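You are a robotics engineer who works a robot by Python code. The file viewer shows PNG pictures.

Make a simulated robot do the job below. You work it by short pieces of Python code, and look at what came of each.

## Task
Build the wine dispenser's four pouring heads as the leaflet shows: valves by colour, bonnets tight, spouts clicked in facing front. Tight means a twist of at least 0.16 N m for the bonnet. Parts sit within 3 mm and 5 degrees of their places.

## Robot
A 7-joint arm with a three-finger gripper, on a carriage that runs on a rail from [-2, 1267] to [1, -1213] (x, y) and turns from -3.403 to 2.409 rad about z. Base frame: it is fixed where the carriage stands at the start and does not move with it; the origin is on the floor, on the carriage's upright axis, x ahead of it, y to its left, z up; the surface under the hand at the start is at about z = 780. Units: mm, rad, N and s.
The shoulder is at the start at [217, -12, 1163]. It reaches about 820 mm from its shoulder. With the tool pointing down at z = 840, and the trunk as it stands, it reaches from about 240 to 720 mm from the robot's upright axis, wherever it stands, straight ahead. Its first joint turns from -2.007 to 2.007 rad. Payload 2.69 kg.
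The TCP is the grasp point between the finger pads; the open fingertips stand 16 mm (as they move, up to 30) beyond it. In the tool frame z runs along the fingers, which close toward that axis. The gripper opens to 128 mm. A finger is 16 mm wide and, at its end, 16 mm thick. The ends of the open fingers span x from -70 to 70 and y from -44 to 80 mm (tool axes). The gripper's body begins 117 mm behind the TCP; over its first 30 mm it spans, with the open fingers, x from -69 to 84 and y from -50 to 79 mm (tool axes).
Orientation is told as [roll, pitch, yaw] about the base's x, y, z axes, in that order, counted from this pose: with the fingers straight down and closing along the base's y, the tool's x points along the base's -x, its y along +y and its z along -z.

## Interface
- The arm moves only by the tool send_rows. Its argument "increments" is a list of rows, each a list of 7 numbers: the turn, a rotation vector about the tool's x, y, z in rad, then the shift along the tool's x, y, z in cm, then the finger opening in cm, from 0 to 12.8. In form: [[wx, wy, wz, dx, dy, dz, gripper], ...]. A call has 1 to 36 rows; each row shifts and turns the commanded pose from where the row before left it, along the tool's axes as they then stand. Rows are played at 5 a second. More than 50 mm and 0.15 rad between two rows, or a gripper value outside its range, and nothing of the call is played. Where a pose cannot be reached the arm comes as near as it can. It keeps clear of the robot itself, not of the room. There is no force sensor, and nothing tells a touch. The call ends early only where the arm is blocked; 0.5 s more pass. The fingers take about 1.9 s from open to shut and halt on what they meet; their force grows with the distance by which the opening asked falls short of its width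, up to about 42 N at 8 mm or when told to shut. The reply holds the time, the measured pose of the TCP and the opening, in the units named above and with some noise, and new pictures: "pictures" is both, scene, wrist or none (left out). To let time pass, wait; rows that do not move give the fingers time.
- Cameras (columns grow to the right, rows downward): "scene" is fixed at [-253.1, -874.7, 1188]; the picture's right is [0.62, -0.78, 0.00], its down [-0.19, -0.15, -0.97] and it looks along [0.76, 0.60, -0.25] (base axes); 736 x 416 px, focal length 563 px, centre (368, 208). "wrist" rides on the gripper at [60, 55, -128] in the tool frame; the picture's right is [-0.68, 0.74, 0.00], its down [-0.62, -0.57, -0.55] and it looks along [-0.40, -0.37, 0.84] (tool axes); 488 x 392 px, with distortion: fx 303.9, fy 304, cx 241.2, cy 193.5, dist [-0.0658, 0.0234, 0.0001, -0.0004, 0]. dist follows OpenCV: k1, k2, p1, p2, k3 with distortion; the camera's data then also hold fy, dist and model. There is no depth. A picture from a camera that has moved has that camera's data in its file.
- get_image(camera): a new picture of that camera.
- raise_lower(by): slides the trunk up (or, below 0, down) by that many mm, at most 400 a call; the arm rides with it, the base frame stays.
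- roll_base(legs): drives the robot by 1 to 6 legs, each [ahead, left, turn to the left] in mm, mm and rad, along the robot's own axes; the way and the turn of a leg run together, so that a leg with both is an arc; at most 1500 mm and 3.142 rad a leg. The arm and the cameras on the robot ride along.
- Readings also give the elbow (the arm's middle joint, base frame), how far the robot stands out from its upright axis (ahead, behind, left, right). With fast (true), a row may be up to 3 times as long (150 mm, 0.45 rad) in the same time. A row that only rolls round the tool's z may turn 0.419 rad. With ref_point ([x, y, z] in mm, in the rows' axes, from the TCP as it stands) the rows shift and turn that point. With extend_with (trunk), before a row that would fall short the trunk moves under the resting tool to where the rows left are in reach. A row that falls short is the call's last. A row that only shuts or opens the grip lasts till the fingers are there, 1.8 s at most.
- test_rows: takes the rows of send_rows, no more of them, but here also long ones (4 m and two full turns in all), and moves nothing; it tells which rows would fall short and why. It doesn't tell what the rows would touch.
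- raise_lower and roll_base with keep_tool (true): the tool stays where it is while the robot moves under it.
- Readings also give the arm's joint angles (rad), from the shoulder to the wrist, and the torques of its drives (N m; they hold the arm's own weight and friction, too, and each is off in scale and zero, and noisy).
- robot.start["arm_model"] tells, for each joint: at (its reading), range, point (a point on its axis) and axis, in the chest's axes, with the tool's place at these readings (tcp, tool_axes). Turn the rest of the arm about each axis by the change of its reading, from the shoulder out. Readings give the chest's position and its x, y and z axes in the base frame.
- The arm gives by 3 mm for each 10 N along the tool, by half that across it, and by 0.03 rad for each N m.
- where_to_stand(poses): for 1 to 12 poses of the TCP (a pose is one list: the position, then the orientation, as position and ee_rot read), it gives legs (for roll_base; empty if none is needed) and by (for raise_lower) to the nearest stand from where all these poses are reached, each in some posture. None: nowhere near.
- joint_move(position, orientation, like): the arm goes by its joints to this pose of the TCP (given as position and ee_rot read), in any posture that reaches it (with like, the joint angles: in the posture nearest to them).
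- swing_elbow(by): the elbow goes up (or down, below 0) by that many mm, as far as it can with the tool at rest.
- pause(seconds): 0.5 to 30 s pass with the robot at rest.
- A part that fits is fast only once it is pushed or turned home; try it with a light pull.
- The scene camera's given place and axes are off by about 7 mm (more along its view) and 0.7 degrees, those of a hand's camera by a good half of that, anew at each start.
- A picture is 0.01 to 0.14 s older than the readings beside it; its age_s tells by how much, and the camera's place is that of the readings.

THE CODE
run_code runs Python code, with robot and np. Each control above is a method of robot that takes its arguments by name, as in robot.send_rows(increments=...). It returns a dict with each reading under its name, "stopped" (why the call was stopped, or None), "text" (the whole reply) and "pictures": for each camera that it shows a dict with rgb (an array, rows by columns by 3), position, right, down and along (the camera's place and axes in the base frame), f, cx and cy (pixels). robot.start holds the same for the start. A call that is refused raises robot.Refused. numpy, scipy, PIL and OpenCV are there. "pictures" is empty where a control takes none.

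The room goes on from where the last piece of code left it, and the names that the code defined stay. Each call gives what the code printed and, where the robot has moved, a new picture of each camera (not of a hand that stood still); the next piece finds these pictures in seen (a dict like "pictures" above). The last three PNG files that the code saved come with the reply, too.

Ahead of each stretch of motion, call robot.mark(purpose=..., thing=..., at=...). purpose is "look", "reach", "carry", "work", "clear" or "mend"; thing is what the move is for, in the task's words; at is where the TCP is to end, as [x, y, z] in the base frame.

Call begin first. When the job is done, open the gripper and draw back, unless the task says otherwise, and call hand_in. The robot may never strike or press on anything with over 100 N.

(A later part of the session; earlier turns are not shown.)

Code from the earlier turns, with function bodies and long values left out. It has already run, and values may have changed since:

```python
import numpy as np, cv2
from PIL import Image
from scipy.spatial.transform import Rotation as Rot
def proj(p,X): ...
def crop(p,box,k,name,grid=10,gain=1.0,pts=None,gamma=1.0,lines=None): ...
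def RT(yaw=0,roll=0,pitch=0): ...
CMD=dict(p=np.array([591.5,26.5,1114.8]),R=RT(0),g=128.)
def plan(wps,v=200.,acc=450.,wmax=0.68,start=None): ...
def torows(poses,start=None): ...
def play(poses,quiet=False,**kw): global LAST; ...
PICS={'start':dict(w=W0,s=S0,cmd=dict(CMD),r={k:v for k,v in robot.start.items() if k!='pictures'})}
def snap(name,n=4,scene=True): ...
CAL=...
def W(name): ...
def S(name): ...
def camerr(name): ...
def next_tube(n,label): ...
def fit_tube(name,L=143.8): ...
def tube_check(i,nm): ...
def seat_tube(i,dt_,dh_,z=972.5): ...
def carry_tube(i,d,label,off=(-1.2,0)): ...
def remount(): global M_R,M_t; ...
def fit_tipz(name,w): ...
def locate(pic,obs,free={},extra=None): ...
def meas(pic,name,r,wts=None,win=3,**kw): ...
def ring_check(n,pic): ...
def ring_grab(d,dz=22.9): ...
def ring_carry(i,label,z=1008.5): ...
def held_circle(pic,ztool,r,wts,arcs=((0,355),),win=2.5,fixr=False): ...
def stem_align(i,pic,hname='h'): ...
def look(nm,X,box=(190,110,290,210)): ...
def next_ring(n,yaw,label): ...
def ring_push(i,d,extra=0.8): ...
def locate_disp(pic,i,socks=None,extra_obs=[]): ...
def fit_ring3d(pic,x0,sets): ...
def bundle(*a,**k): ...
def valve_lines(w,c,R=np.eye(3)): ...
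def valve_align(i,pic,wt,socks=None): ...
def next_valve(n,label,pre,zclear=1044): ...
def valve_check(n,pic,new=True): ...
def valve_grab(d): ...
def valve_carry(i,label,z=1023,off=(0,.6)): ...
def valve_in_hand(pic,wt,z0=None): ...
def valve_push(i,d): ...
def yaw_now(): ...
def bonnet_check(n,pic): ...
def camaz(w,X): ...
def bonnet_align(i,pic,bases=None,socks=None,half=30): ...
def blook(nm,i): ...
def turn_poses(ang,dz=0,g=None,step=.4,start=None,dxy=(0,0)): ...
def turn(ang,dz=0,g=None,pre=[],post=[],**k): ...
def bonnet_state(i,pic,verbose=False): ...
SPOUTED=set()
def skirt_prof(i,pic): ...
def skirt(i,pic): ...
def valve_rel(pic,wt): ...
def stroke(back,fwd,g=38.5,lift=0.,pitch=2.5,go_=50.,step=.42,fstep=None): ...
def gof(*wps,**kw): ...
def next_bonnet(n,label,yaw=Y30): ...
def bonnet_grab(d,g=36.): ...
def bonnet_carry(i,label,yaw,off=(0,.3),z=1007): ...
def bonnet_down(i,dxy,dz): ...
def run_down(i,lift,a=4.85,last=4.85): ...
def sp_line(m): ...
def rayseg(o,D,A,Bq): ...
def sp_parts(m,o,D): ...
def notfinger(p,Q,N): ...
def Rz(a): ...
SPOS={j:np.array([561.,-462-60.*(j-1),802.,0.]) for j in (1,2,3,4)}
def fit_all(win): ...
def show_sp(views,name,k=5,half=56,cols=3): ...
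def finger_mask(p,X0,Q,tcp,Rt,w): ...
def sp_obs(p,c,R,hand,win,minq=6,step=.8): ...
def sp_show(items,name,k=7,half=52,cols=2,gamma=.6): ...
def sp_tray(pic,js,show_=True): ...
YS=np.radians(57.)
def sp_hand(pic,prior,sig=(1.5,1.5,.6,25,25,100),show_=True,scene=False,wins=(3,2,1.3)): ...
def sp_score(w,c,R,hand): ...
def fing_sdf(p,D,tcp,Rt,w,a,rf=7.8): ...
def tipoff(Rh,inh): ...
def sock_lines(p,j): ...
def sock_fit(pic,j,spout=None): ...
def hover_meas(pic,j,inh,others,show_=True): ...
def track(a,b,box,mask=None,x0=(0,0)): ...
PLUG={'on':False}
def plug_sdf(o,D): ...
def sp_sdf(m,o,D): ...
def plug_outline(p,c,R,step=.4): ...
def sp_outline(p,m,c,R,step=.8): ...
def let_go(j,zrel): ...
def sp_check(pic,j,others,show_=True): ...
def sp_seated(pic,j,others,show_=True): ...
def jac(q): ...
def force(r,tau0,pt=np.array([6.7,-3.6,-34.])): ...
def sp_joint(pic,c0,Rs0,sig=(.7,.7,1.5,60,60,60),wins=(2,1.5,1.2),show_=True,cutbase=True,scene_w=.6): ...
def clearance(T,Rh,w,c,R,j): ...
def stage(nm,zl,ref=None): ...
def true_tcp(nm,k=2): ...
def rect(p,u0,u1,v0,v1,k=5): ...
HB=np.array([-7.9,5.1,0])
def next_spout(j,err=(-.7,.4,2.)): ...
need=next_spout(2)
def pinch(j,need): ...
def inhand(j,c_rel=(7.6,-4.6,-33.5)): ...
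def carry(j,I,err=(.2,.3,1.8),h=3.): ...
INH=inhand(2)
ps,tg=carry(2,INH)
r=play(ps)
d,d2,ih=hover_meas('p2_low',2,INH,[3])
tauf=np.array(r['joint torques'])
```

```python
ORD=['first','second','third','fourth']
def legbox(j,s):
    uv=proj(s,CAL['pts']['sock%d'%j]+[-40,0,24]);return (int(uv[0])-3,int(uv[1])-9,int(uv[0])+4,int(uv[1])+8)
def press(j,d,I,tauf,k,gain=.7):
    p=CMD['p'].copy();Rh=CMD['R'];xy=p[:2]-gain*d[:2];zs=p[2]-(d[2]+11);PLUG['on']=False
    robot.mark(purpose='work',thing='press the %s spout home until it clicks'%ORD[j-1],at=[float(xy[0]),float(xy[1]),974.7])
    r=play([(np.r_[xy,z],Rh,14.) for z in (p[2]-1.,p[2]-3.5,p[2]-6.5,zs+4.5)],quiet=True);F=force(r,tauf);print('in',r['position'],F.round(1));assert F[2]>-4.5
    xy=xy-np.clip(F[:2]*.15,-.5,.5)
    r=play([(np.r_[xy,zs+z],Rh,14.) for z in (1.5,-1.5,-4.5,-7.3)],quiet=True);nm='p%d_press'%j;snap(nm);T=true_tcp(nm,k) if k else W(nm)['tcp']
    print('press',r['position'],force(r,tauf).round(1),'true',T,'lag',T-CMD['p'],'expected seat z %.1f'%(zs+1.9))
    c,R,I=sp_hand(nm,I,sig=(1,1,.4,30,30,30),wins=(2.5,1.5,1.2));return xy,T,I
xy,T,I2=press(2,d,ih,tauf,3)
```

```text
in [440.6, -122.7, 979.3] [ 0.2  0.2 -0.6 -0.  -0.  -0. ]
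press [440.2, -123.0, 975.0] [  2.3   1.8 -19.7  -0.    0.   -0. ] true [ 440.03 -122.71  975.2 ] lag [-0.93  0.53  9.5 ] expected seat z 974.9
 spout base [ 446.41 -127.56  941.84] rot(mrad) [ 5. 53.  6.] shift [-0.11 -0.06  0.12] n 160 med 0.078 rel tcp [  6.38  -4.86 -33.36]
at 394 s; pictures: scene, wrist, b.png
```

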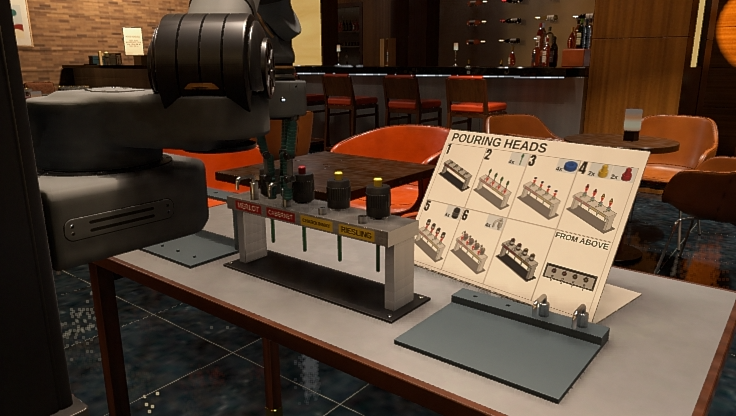

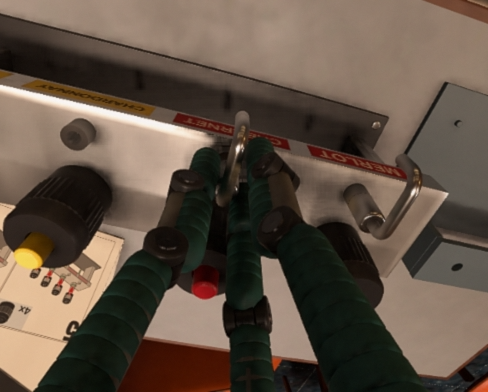

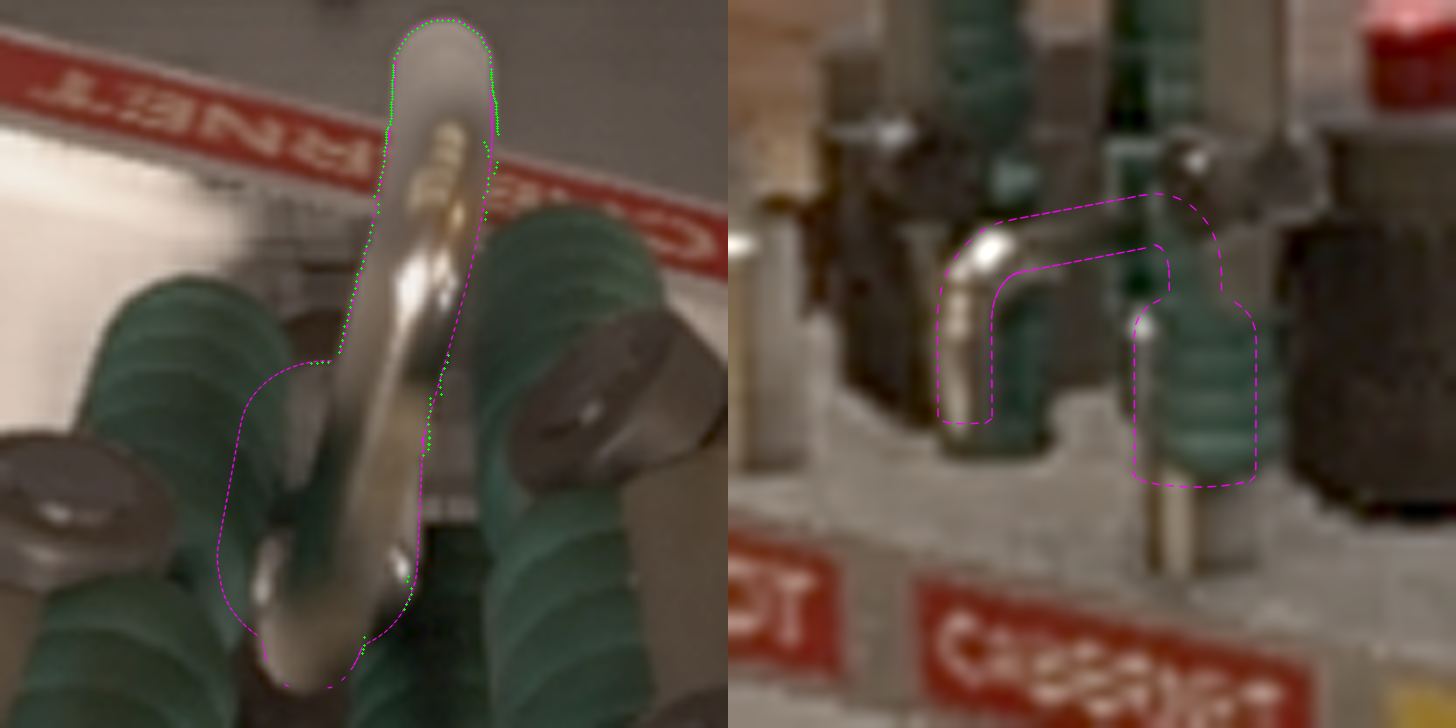

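```python
def pull(j,xy,T,tauf,k,fo):
    p=CMD['p'].copy();Rh=CMD['R'];q=T[:2]-fo[:2];q=xy+np.clip(q-xy,-.5,.5)*.8;zn=T[2]-fo[2]
    robot.mark(purpose='work',thing='check the %s spout with a light pull'%ORD[j-1],at=[float(v) for v in T])
    r=play([(np.r_[(xy+q)/2,zn-4.],Rh,14.),(np.r_[q,zn-1.],Rh,14.),(np.r_[q,zn+.8],Rh,14.)],quiet=True);nm='p%d_pull'%j;snap(nm);T2=true_tcp(nm,k) if k else W(nm)['tcp']
    F=force(r,tauf);b=legbox(j,S(nm));print('pull F',F.round(1),'tcp moved',T2-T,'lag',T2-CMD['p'],'leg moved',track(S('p%d_press'%j),S(nm),b)*1.8)
    return q,zn,F
fo=W('p2_low')['tcp']-PICS['p2_low']['cmd']['p']
q,zn,F=pull(2,xy,T,tauf,3,fo)
```

```text
pull F [-1.1 -0.5  3.8  0.   0.   0. ] tcp moved [-0.1   0.03 -0.2 ] lag [-0.72  0.44  0.91] leg moved [ 0.08 -0.06]
at 395 s; pictures: scene, wrist
```

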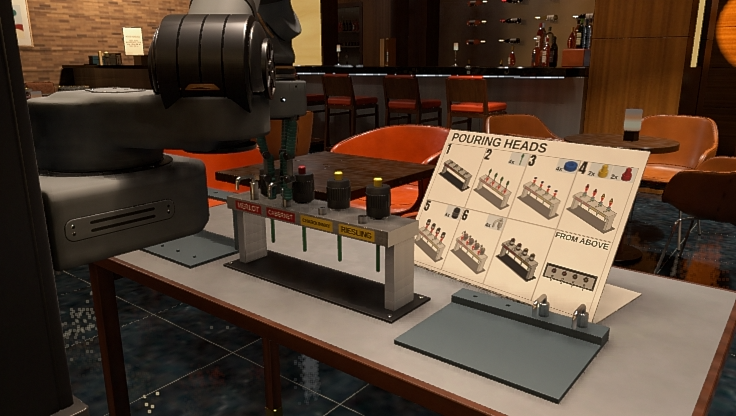

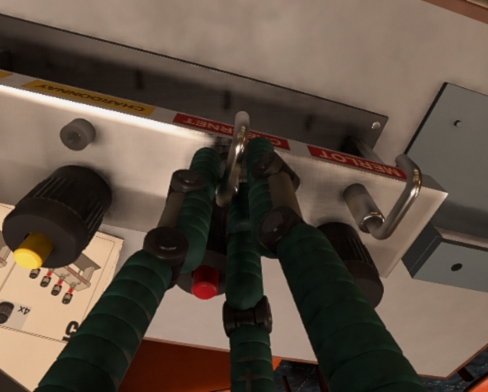

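```python
def open_(j,q,zn,k):
    Rh=CMD['R'];robot.mark(purpose='clear',thing=ORD[j-1]+' spout',at=[float(q[0]),float(q[1]),1032.])
    P_=np.r_[q,zn-1.1];r=play([(P_,Rh,14.),(P_,Rh,27.)],quiet=True);nm='p%d_open'%j;snap(nm)
    if k: true_tcp(nm,k)
    print('w',r['gripper_width'],'leg moved',track(S('p%d_pull'%j),S(nm),legbox(j,S(nm)))*1.8)
    X=CAL['pts']['sock%d'%j]
    c,R=sp_joint(nm,X+[0,0,.5],Rot.from_rotvec([0,.01,0]).as_matrix(),sig=(1.,1.,.5,40,40,40),wins=(2.5,1.5,1.2),scene_w=.1,cutbase=False);print(c-X,clearance(W(nm)['tcp'],W(nm)['Rt'],27.,c,R,j).min(0))
open_(2,q,zn,3)
```

```text
w 27.3 leg moved [0.03 0.03]
 base [ 446.73 -127.33  942.27] rot deg [0.2 1.5 0.1] scene off [0.03 0.07] n 177 43 med 0.066
[-0.65  0.36  0.88] [2.5 4.  6.6]
at 396 s; pictures: scene, wrist, b.png
```

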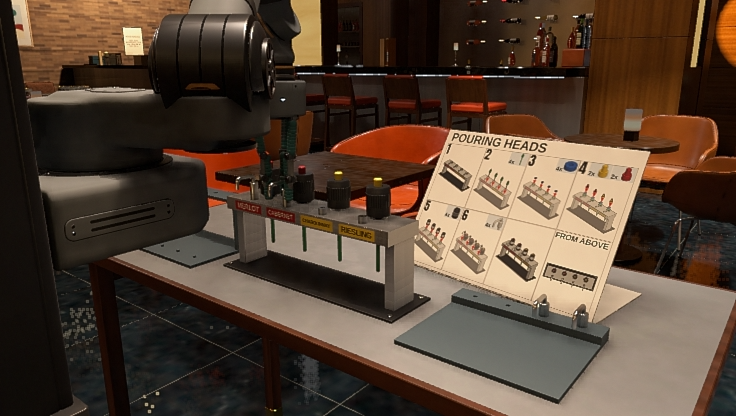

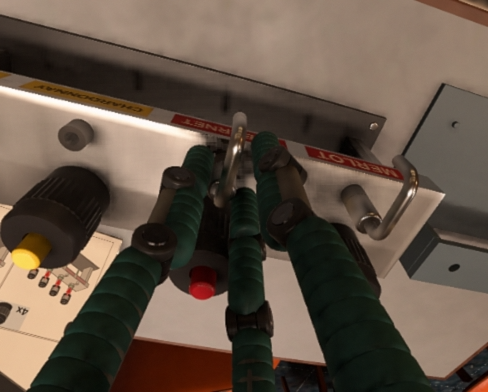

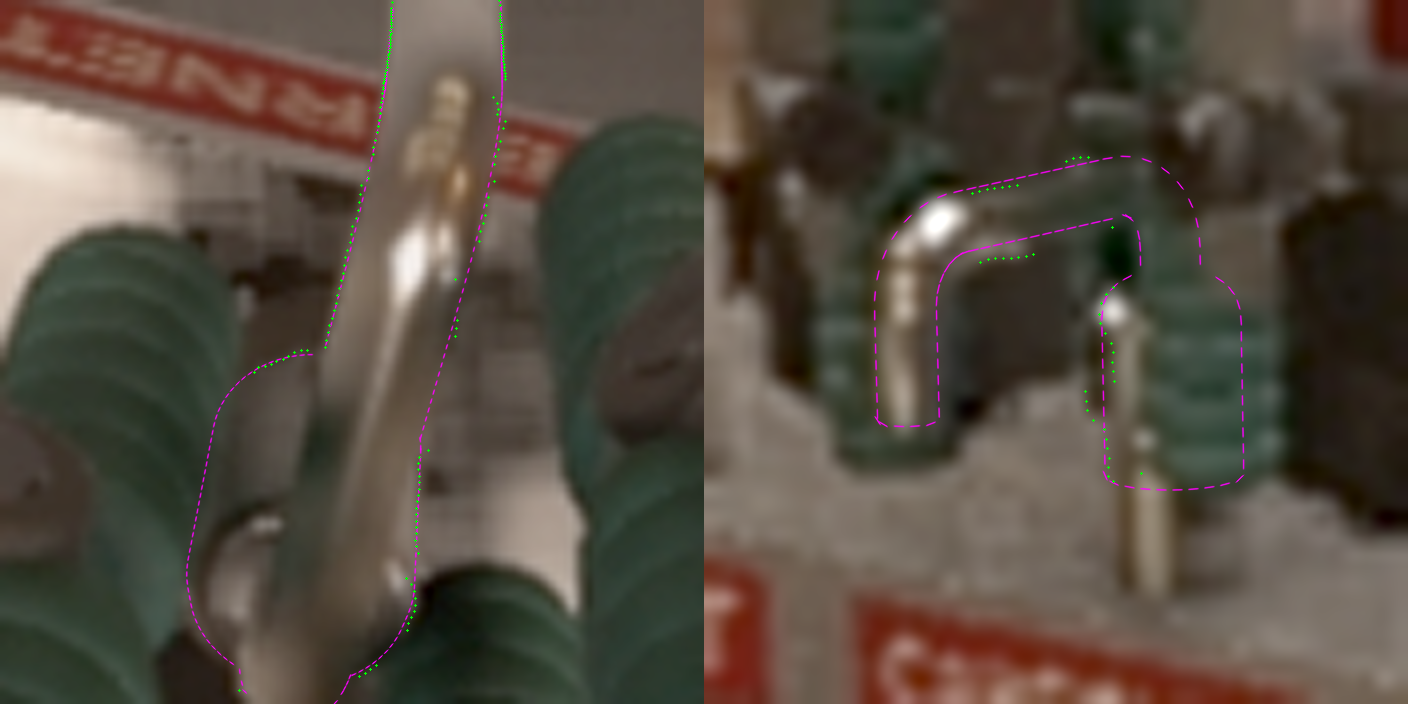

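```python
SPOUTED.add(2)
need=next_spout(3,err=(0.,.7,2.5))
Image.fromarray(crop(S('p3_at'),(222,150,402,235),8,None,gamma=.8,grid=0)).save('c.png')
```

```text
22 every row is in reach
t 400.4 pos [552.9, -576.3, 834.4] err [0.2 1.4 2.4] roterr(mrad) [-2. -1.  0.] w 31.8 stop None 
   q [1.272, -0.873, 1.258, 1.009, -0.272, 1.019, -1.667] tau [0.4, -0.93, -23.04, -4.18, 0.07, -0.08, 0.11] chestz 1182.3
p3_at cam-implied tcp - cmd [1.23 0.03 2.75] rot [-1.5 -0.7 -0.7]
 locate p3_at res [] true-cmd [0.71 0.71 2.57] rot [-1.7 -0.9 -0.3]
 spout 3 [ 561.18 -582.36  800.99] yaw 0.001 n 212
 spout 4 [ 561.42 -642.26  800.99] yaw 0.003 n 295
 med 0.087 tcp [ 553.41 -576.99  834.57]
needed shift [-0.13 -0.27 -0.18]
at 400 s; pictures: scene, wrist, a.png, b.png, c.png
```

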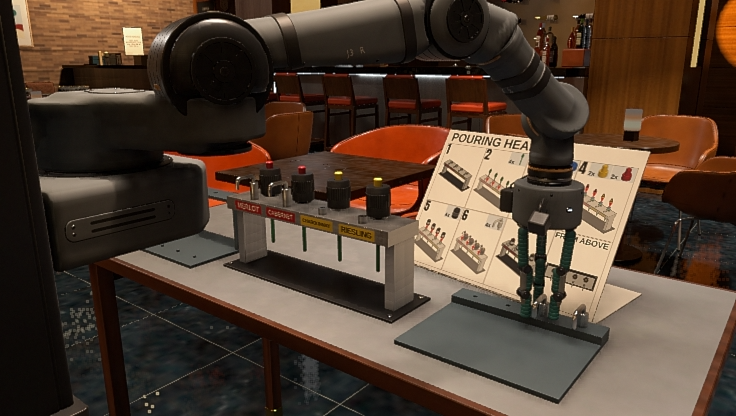

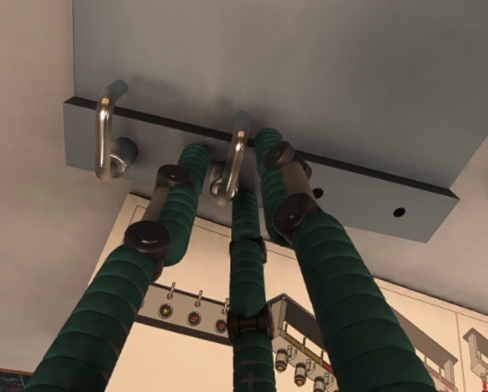

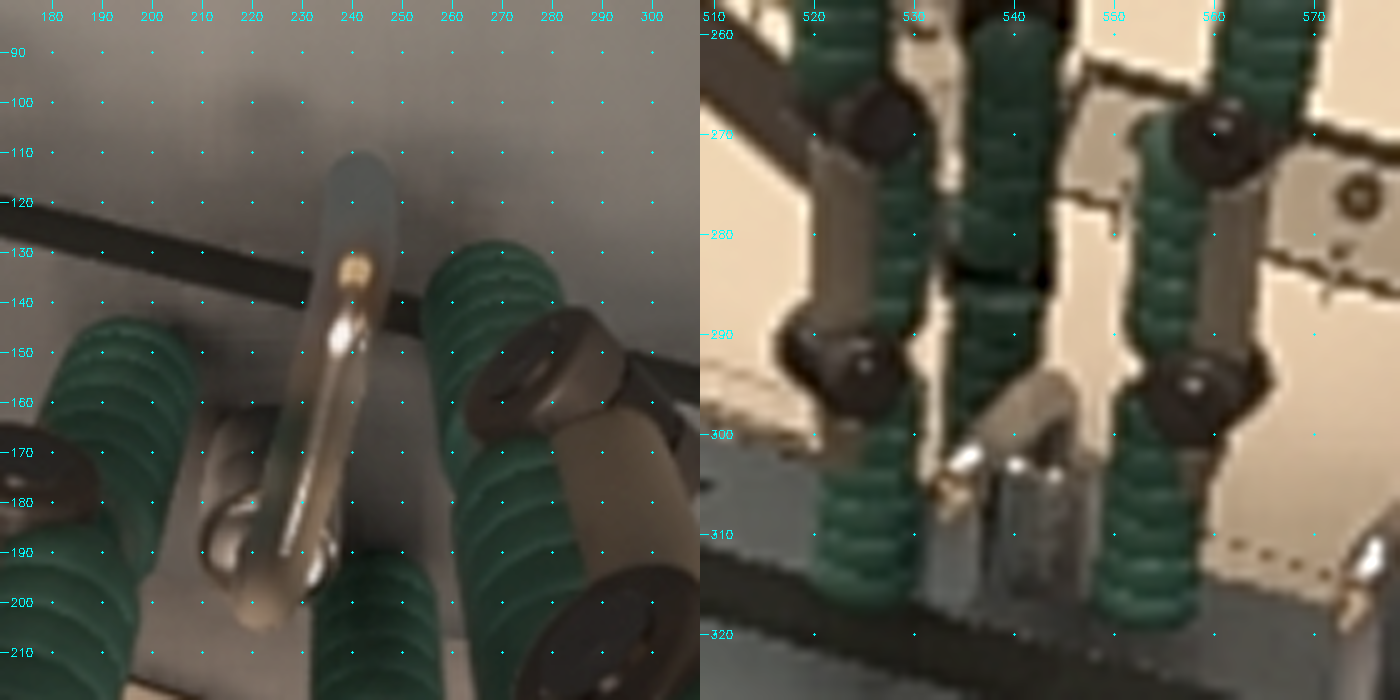

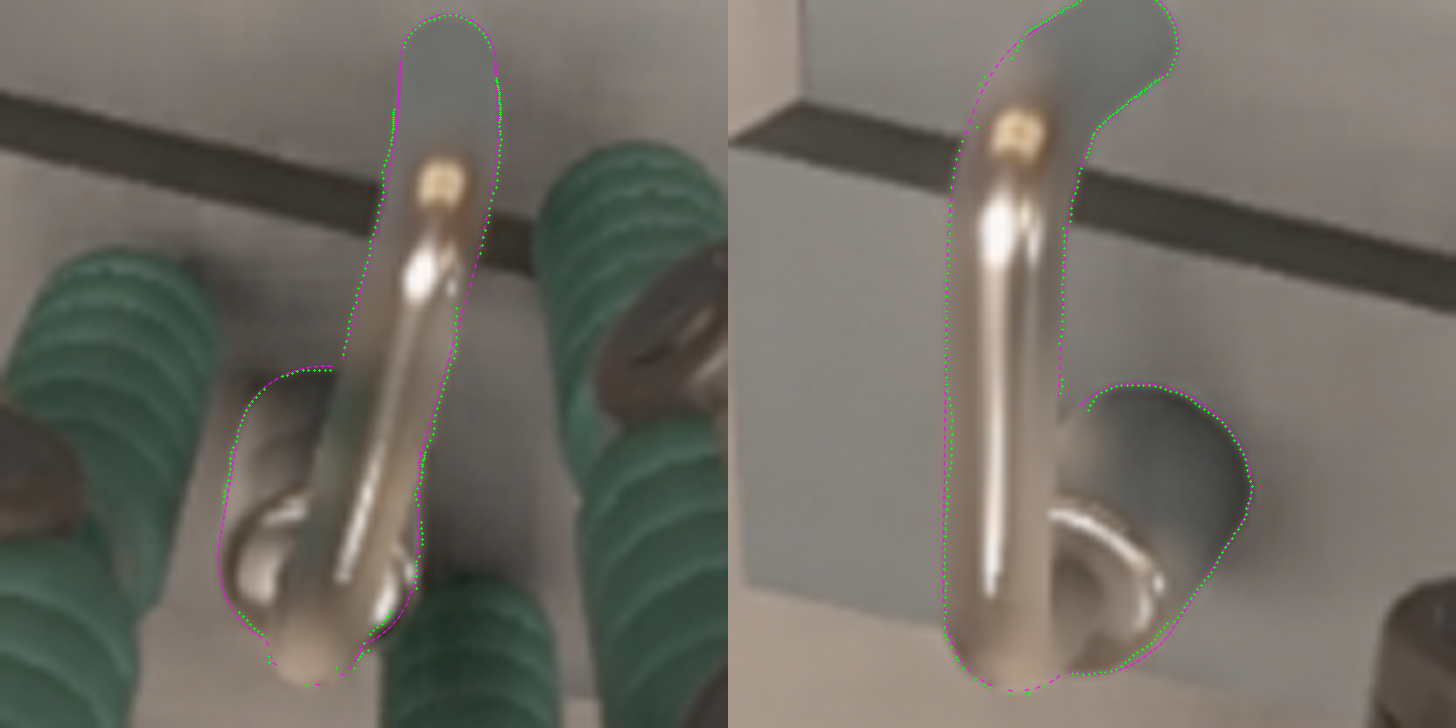

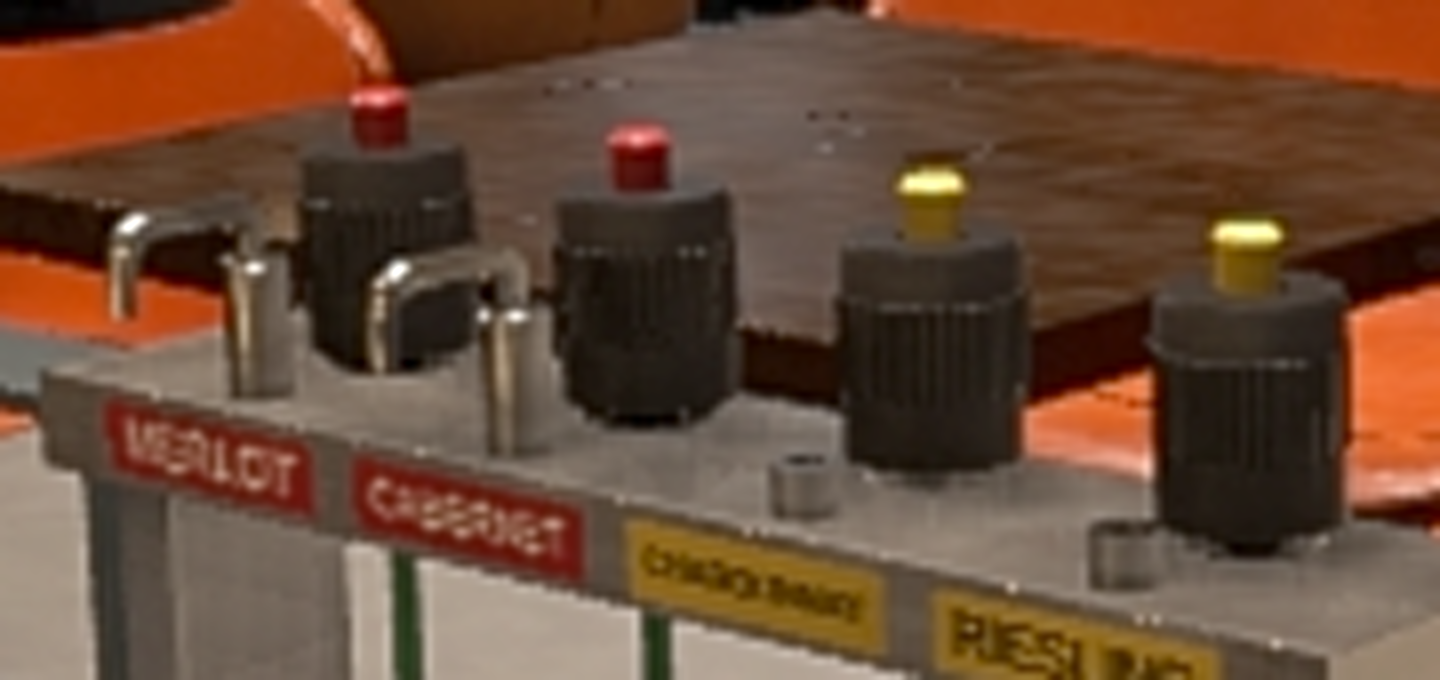

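```python
def pinch(j,need):
    tgt=CMD['p']+need*.7;Rh=CMD['R']
    r=play(([(tgt,Rh,26.)] if np.linalg.norm(need)>.5 else [])+[(tgt if np.linalg.norm(need)>.5 else CMD['p'].copy(),Rh,14.)]);nm='p%d_grip'%j;snap(nm);locate(nm,[]);w=W(nm);PLUG['on']=False
    c0=w['tcp']+[7.5,-4.8,-33.5];hand=(w['tcp'],w['Rt'],19.2)
    best=max((sp_score(w,c0+[dx,dy,0],Rz(ya),hand),dx,dy,ya) for dx in (-1.4,-.7,0,.7,1.4) for dy in (-1.4,-.7,0,.7,1.4) for ya in (-.06,0,.06));print(np.round(best,2))
    c,R,I=sp_hand(nm,(w['Rt'].T@(c0+[best[1],best[2],0]-w['tcp']),w['Rt'].T@Rz(best[3])),sig=(1.5,1.5,.1,8,2,100),wins=(2,1.5,1.2))
    return I
INH=pinch(3,need)
```

```text
t 405.5 pos [552.7, -576.4, 834.3] err [0.  1.3 2.3] roterr(mrad) [-3. -3. -2.] w 19.1 stop None 
   q [1.276, -0.878, 1.257, 1.014, -0.274, 1.012, -1.662] tau [-0.76, -1.26, -21.36, -3.67, 0.57, 0.69, 0.06] chestz 1182.3
 locate p3_grip res [] true-cmd [0.67 0.26 2.44] rot [-3.3 -2.9 -2.1]
[12.46  0.    0.    0.  ]
 spout base [ 560.62 -581.8   800.95] rot(mrad) [-11.   0.  28.] shift [-0.26  0.57  0.01] n 129 med 0.109 rel tcp [  7.24  -4.37 -33.49]
at 406 s; pictures: scene, wrist, b.png
```

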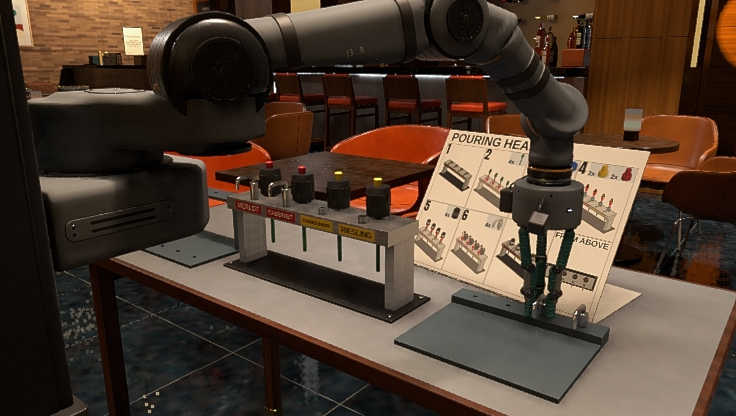

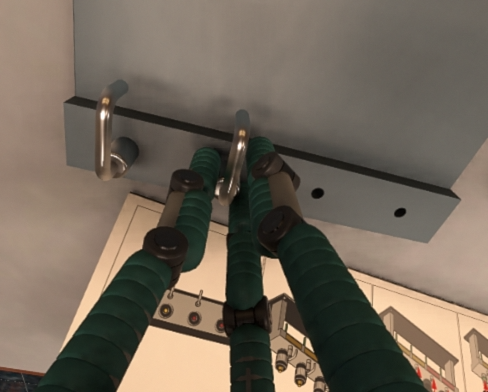

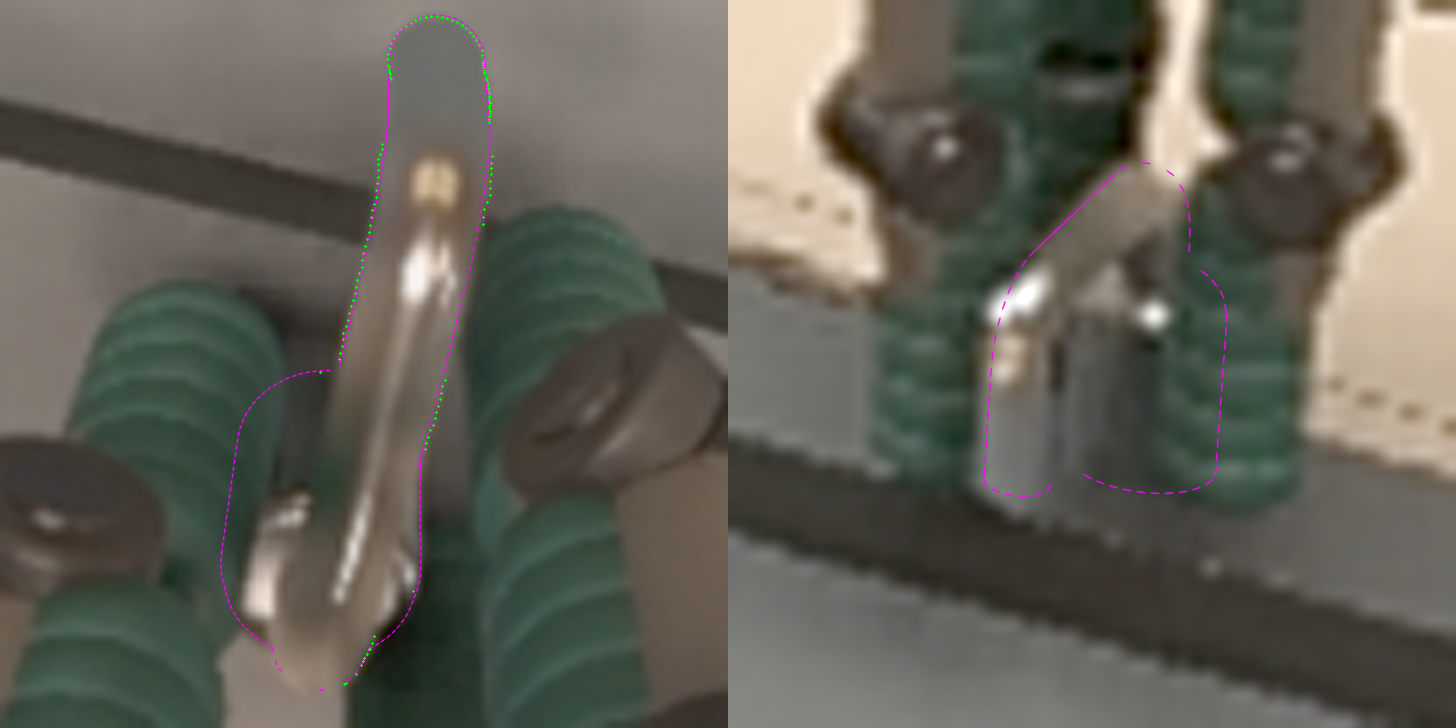

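```python
ps,tg=carry(3,INH,err=(-.3,.35,1.9));print(np.array([p for p,_,_ in ps]).round(0).tolist())
robot.mark(purpose='carry',thing='third spout to the Chardonnay socket',at=[float(tg[0]),float(tg[1]),975.])
r=play(ps);PLUG['on']=True;snap('p3_low');d,d2,ih=hover_meas('p3_low',3,INH,[4]);tauf=np.array(r['joint torques'])
```

```text
20 every row is in reach [ 441.43 -213.83  987.19]
[[553.0, -578.0, 840.0], [553.0, -578.0, 849.0], [553.0, -578.0, 871.0], [550.0, -570.0, 900.0], [541.0, -545.0, 930.0], [531.0, -517.0, 962.0], [515.0, -486.0, 988.0], [491.0, -453.0, 1004.0], [467.0, -420.0, 1018.0], [448.0, -382.0, 1028.0], [442.0, -335.0, 1032.0], [439.0, -288.0, 1033.0], [439.0, -249.0, 1032.0], [441.0, -222.0, 1030.0], [441.0, -214.0, 1022.0], [441.0, -214.0, 1011.0], [441.0, -214.0, 1000.0], [441.0, -214.0, 994.0], [441.0, -214.0, 991.0], [441.0, -214.0, 987.0]]
t 409.8 pos [442.2, -214.9, 989.0] err [ 0.77 -1.07  1.81] roterr(mrad) [-0.  2.  2.] w 19.1 stop None 
   q [1.365, -1.824, 0.621, 1.669, -0.25, 1.004, -0.789] tau [0.33, -0.18, -18.0, -4.28, 0.18, -0.02, 0.02] chestz 1183.0
 sock 3 shift [ 1.41 -0.61] n 25 med 0.042
 sock 4 shift [ 1.44 -0.65] n 163 med 0.095
 locate p3_low res [ 0.7 -0.2  0.  -0.5] true-cmd [ 0.04 -0.44  1.58] rot [0.9 1.9 1.2]
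 spout base [ 448.23 -219.    955.2 ] rot(mrad) [-6. -3. -4.] shift [ 0.   -0.49  0.1 ] n 178 med 0.090 rel tcp [  6.77  -4.72 -33.57]
 tip-socket: fit [ 0.77 -1.4   2.77]  by prior in-hand pose [ 0.26 -0.75  2.67]
at 410 s; pictures: scene, wrist, b.png
```

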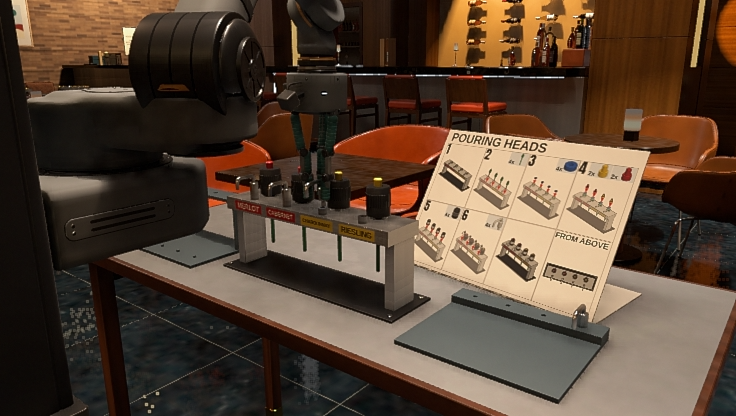

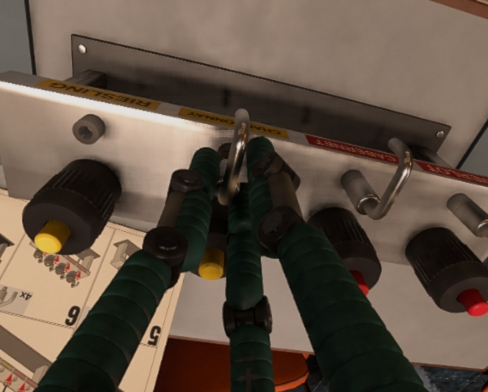

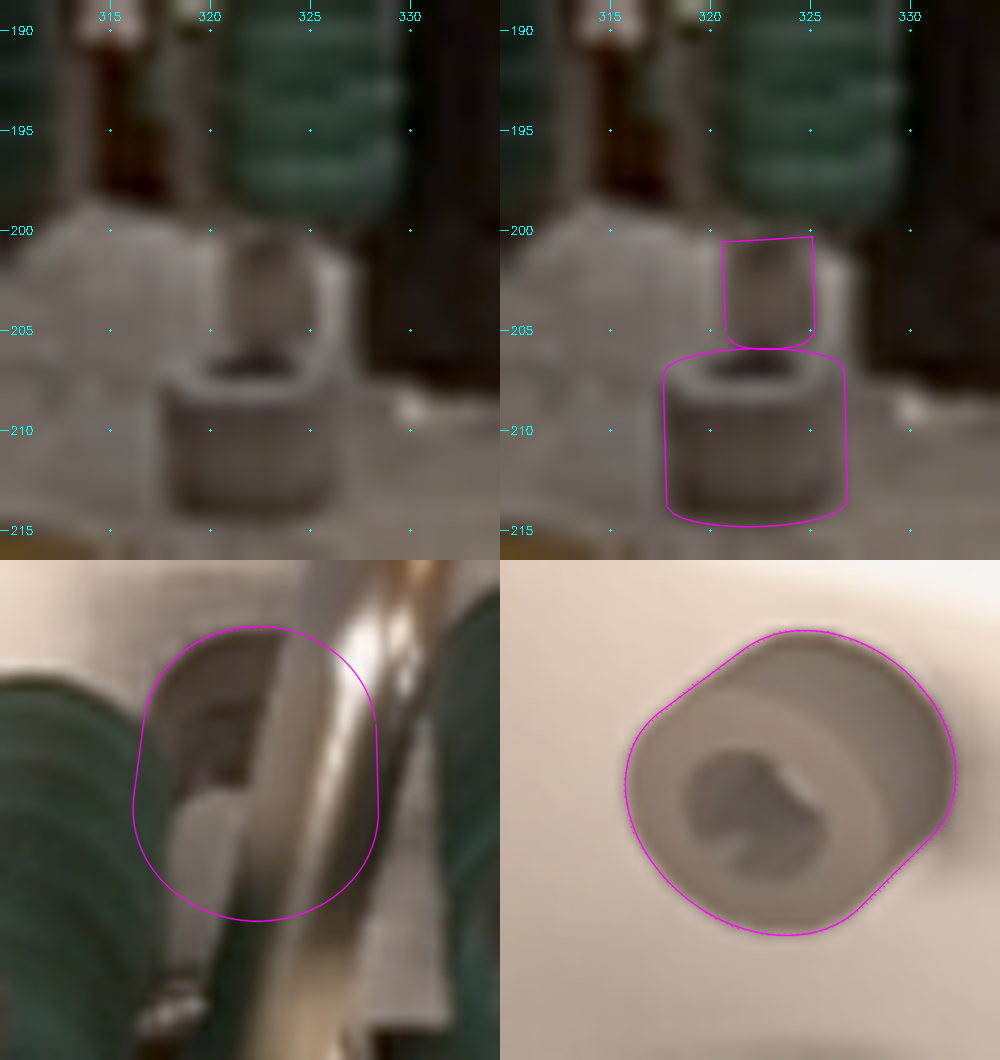

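```python
fo=W('p3_low')['tcp']-PICS['p3_low']['cmd']['p']
xy,T,I2=press(3,np.array([.7,-1.35,d[2]]),ih,tauf,4,gain=.75)
```

```text
in [440.8, -211.7, 979.9] [-0.2  0.1  0.6 -0.   0.   0. ]
press [440.9, -213.5, 975.4] [  2.4   1.3 -17.6  -0.1   0.   -0.1] true [ 440.37 -212.85  974.81] lag [-0.57 -0.01  8.68] expected seat z 975.3
 spout base [ 447.45 -217.66  941.61] rot(mrad) [ 5. 14. -3.] shift [ 0.37 -0.16  0.31] n 165 med 0.076 rel tcp [  7.08  -4.81 -33.2 ]
at 412 s; pictures: scene, wrist, b.png
```

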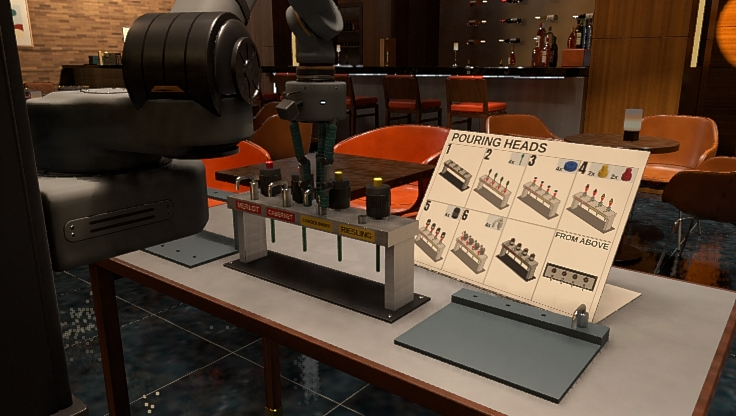

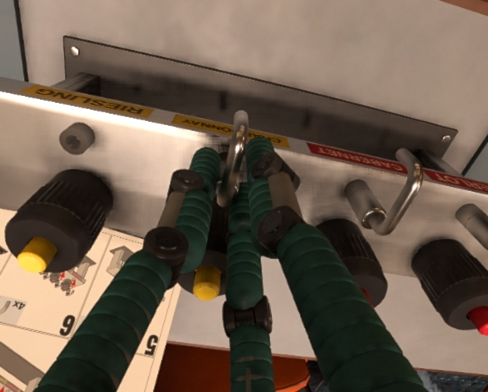

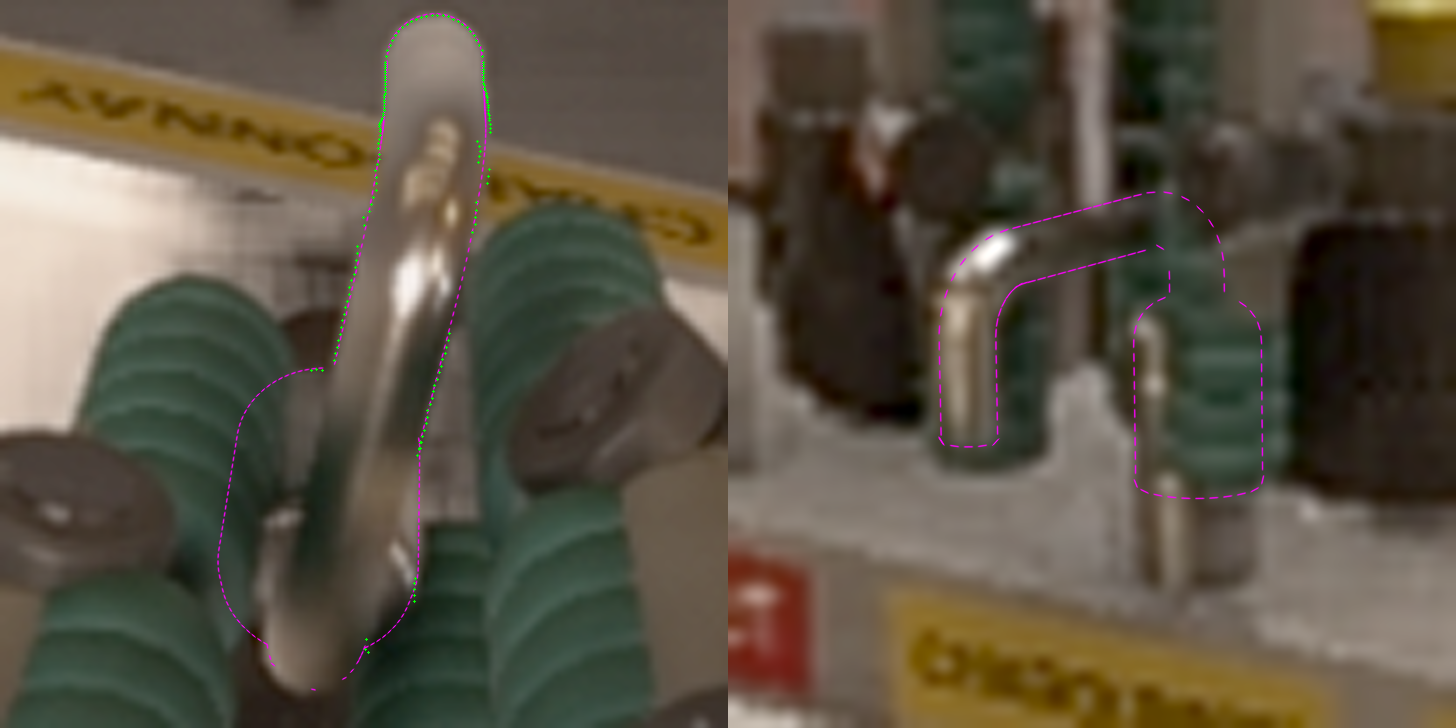

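```python
fo=np.array([-.3,-.1,1.8])
q,zn,F=pull(3,xy,T,tauf,4,fo)
lg=track(S('p3_press'),S('p3_pull'),legbox(3,S('p3_pull')))*1.8
if F[2]>2.2 and abs(lg[1])<.35: open_(3,q,zn,4)
else: print('not confirmed')
```

```text
pull F [ 0.4  0.6  3.1 -0.   0.  -0. ] tcp moved [0.06 0.11 0.37] lag [-0.29  0.03  1.37] leg moved [-0.11 -0.06]
w 26.7 leg moved [0.25 0.14]
 base [ 446.64 -217.78  942.03] rot deg [ 0.1  2.5 -0.2] scene off [-0.    0.04] n 207 24 med 0.076
[-0.86 -0.11  0.6 ] [1.6 4.6 3.1]
at 414 s; pictures: scene, wrist, b.png
```

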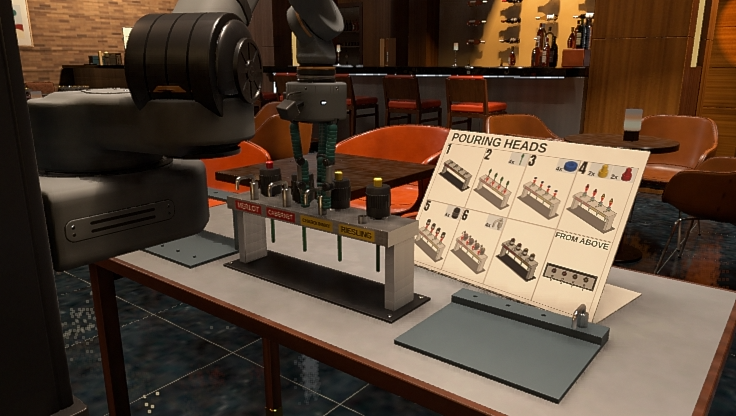

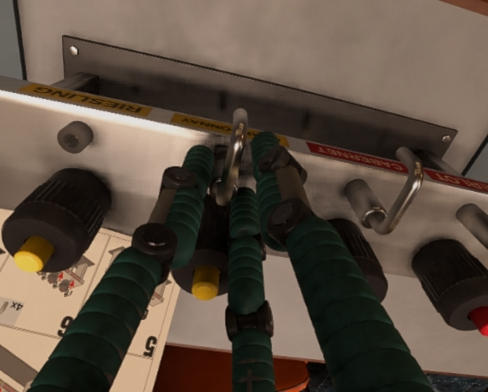

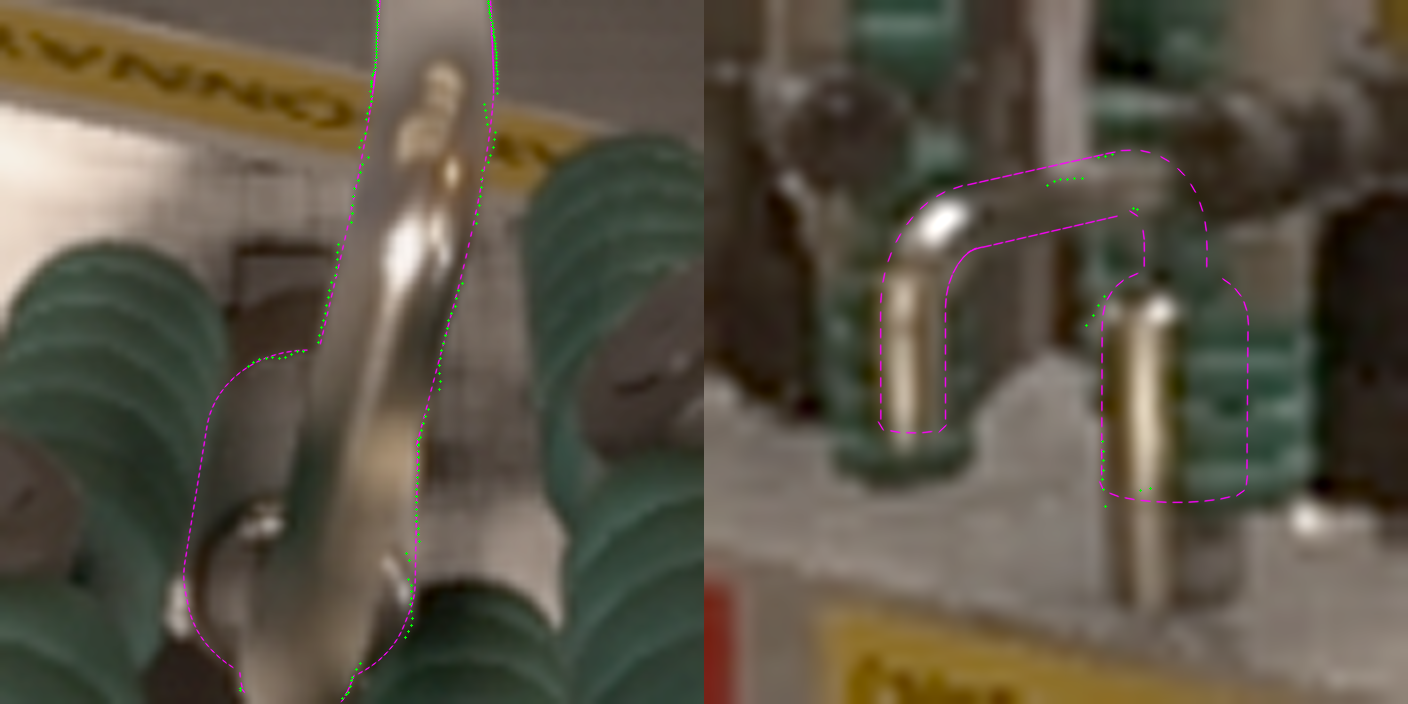

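```python
SPOUTED.add(3);w=W('p3_open');X=CAL['pts']['sock3'];print(X-w['tcp'],w['tcp']-CMD['p'])
print(clearance(w['tcp'],w['Rt'],27.,X,np.eye(3),3));print(clearance(w['tcp']+[-.8,-.3,0],w['Rt'],27.,X,np.eye(3),3))
```

```text
[  5.99  -5.53 -32.61] [0.79 0.62 2.13]
[[ 4.1  8.7  3.1]
 [ 2.   4.7 23.5]
 [14.1  6.5 39.3]]
[[ 3.3  7.9  3.7]
 [ 2.6  5.  24.4]
 [14.6  6.2 40. ]]
at 414 s; pictures: none, as the robot has not moved
```

```python
def next_spout(j,err,sh=(-.8,-.1)):
    q=CMD['p'].copy()+[sh[0],sh[1],0];g=SPOS[j][:3]+HB+[0,0,33.4]-np.array(err)
    wps=[dict(p=[q[0],q[1],984],v=70,r=4),dict(p=[q[0],q[1],1036],v=130,r=14),dict(p=[442,min(-335,q[1]-45),1038],R=RT(YS),g=32,v=240,r=40),
         dict(p=[(442+g[0])/2+10,(-335+g[1])/2-25,1012],r=50,v=240),dict(p=[g[0],g[1],930],r=40),dict(p=[g[0],g[1],874],r=8,v=160),dict(p=g,v=50)]
    ps=plan(wps);t=robot.test_rows(increments=torows(ps))['text'];print(len(ps),t);assert t.startswith('every row')
    robot.mark(purpose='reach',thing=ORD[j-1]+' spout',at=[float(v) for v in g+err])
    r=play(ps);nm='p%d_at'%j;PLUG['on']=False;look(nm,SPOS[j][:3]+[0,0,20],box=(170,80,310,220));locate(nm,[])
    c,y=sp_tray(nm,[k for k in (j,j+1) if k<=4]);need=c+HB+[0,0,33.4]-W(nm)['tcp'];print('needed shift',need);return need
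need=next_spout(4,err=(.1,.9,2.6))
Image.fromarray(crop(S('p4_at'),(222,150,402,235),8,None,gamma=.8,grid=0)).save('c.png')
```

```text
21 every row is in reach
t 418.2 pos [551.4, -636.8, 835.4] err [-1.4  1.   3.5] roterr(mrad) [ 2. -1. -4.] w 32.2 stop None 
   q [1.183, -0.654, 1.353, 0.794, -0.319, 1.166, -1.84] tau [-0.29, -0.34, -23.35, -4.74, 0.13, -0.06, 0.09] chestz 1184.8
p4_at cam-implied tcp - cmd [-0.81 -0.22  3.72] rot [-0.8 -1.4 -3.8]
 locate p4_at res [] true-cmd [-1.11  0.39  3.61] rot [ 0.3 -1.3 -3.8]
 spout 4 [ 559.83 -643.11  801.64] yaw 0.002 n 200
 med 0.113 tcp [ 551.69 -637.41  835.51]
needed shift [ 0.24 -0.6  -0.47]
at 418 s; pictures: scene, wrist, a.png, b.png, c.png
```

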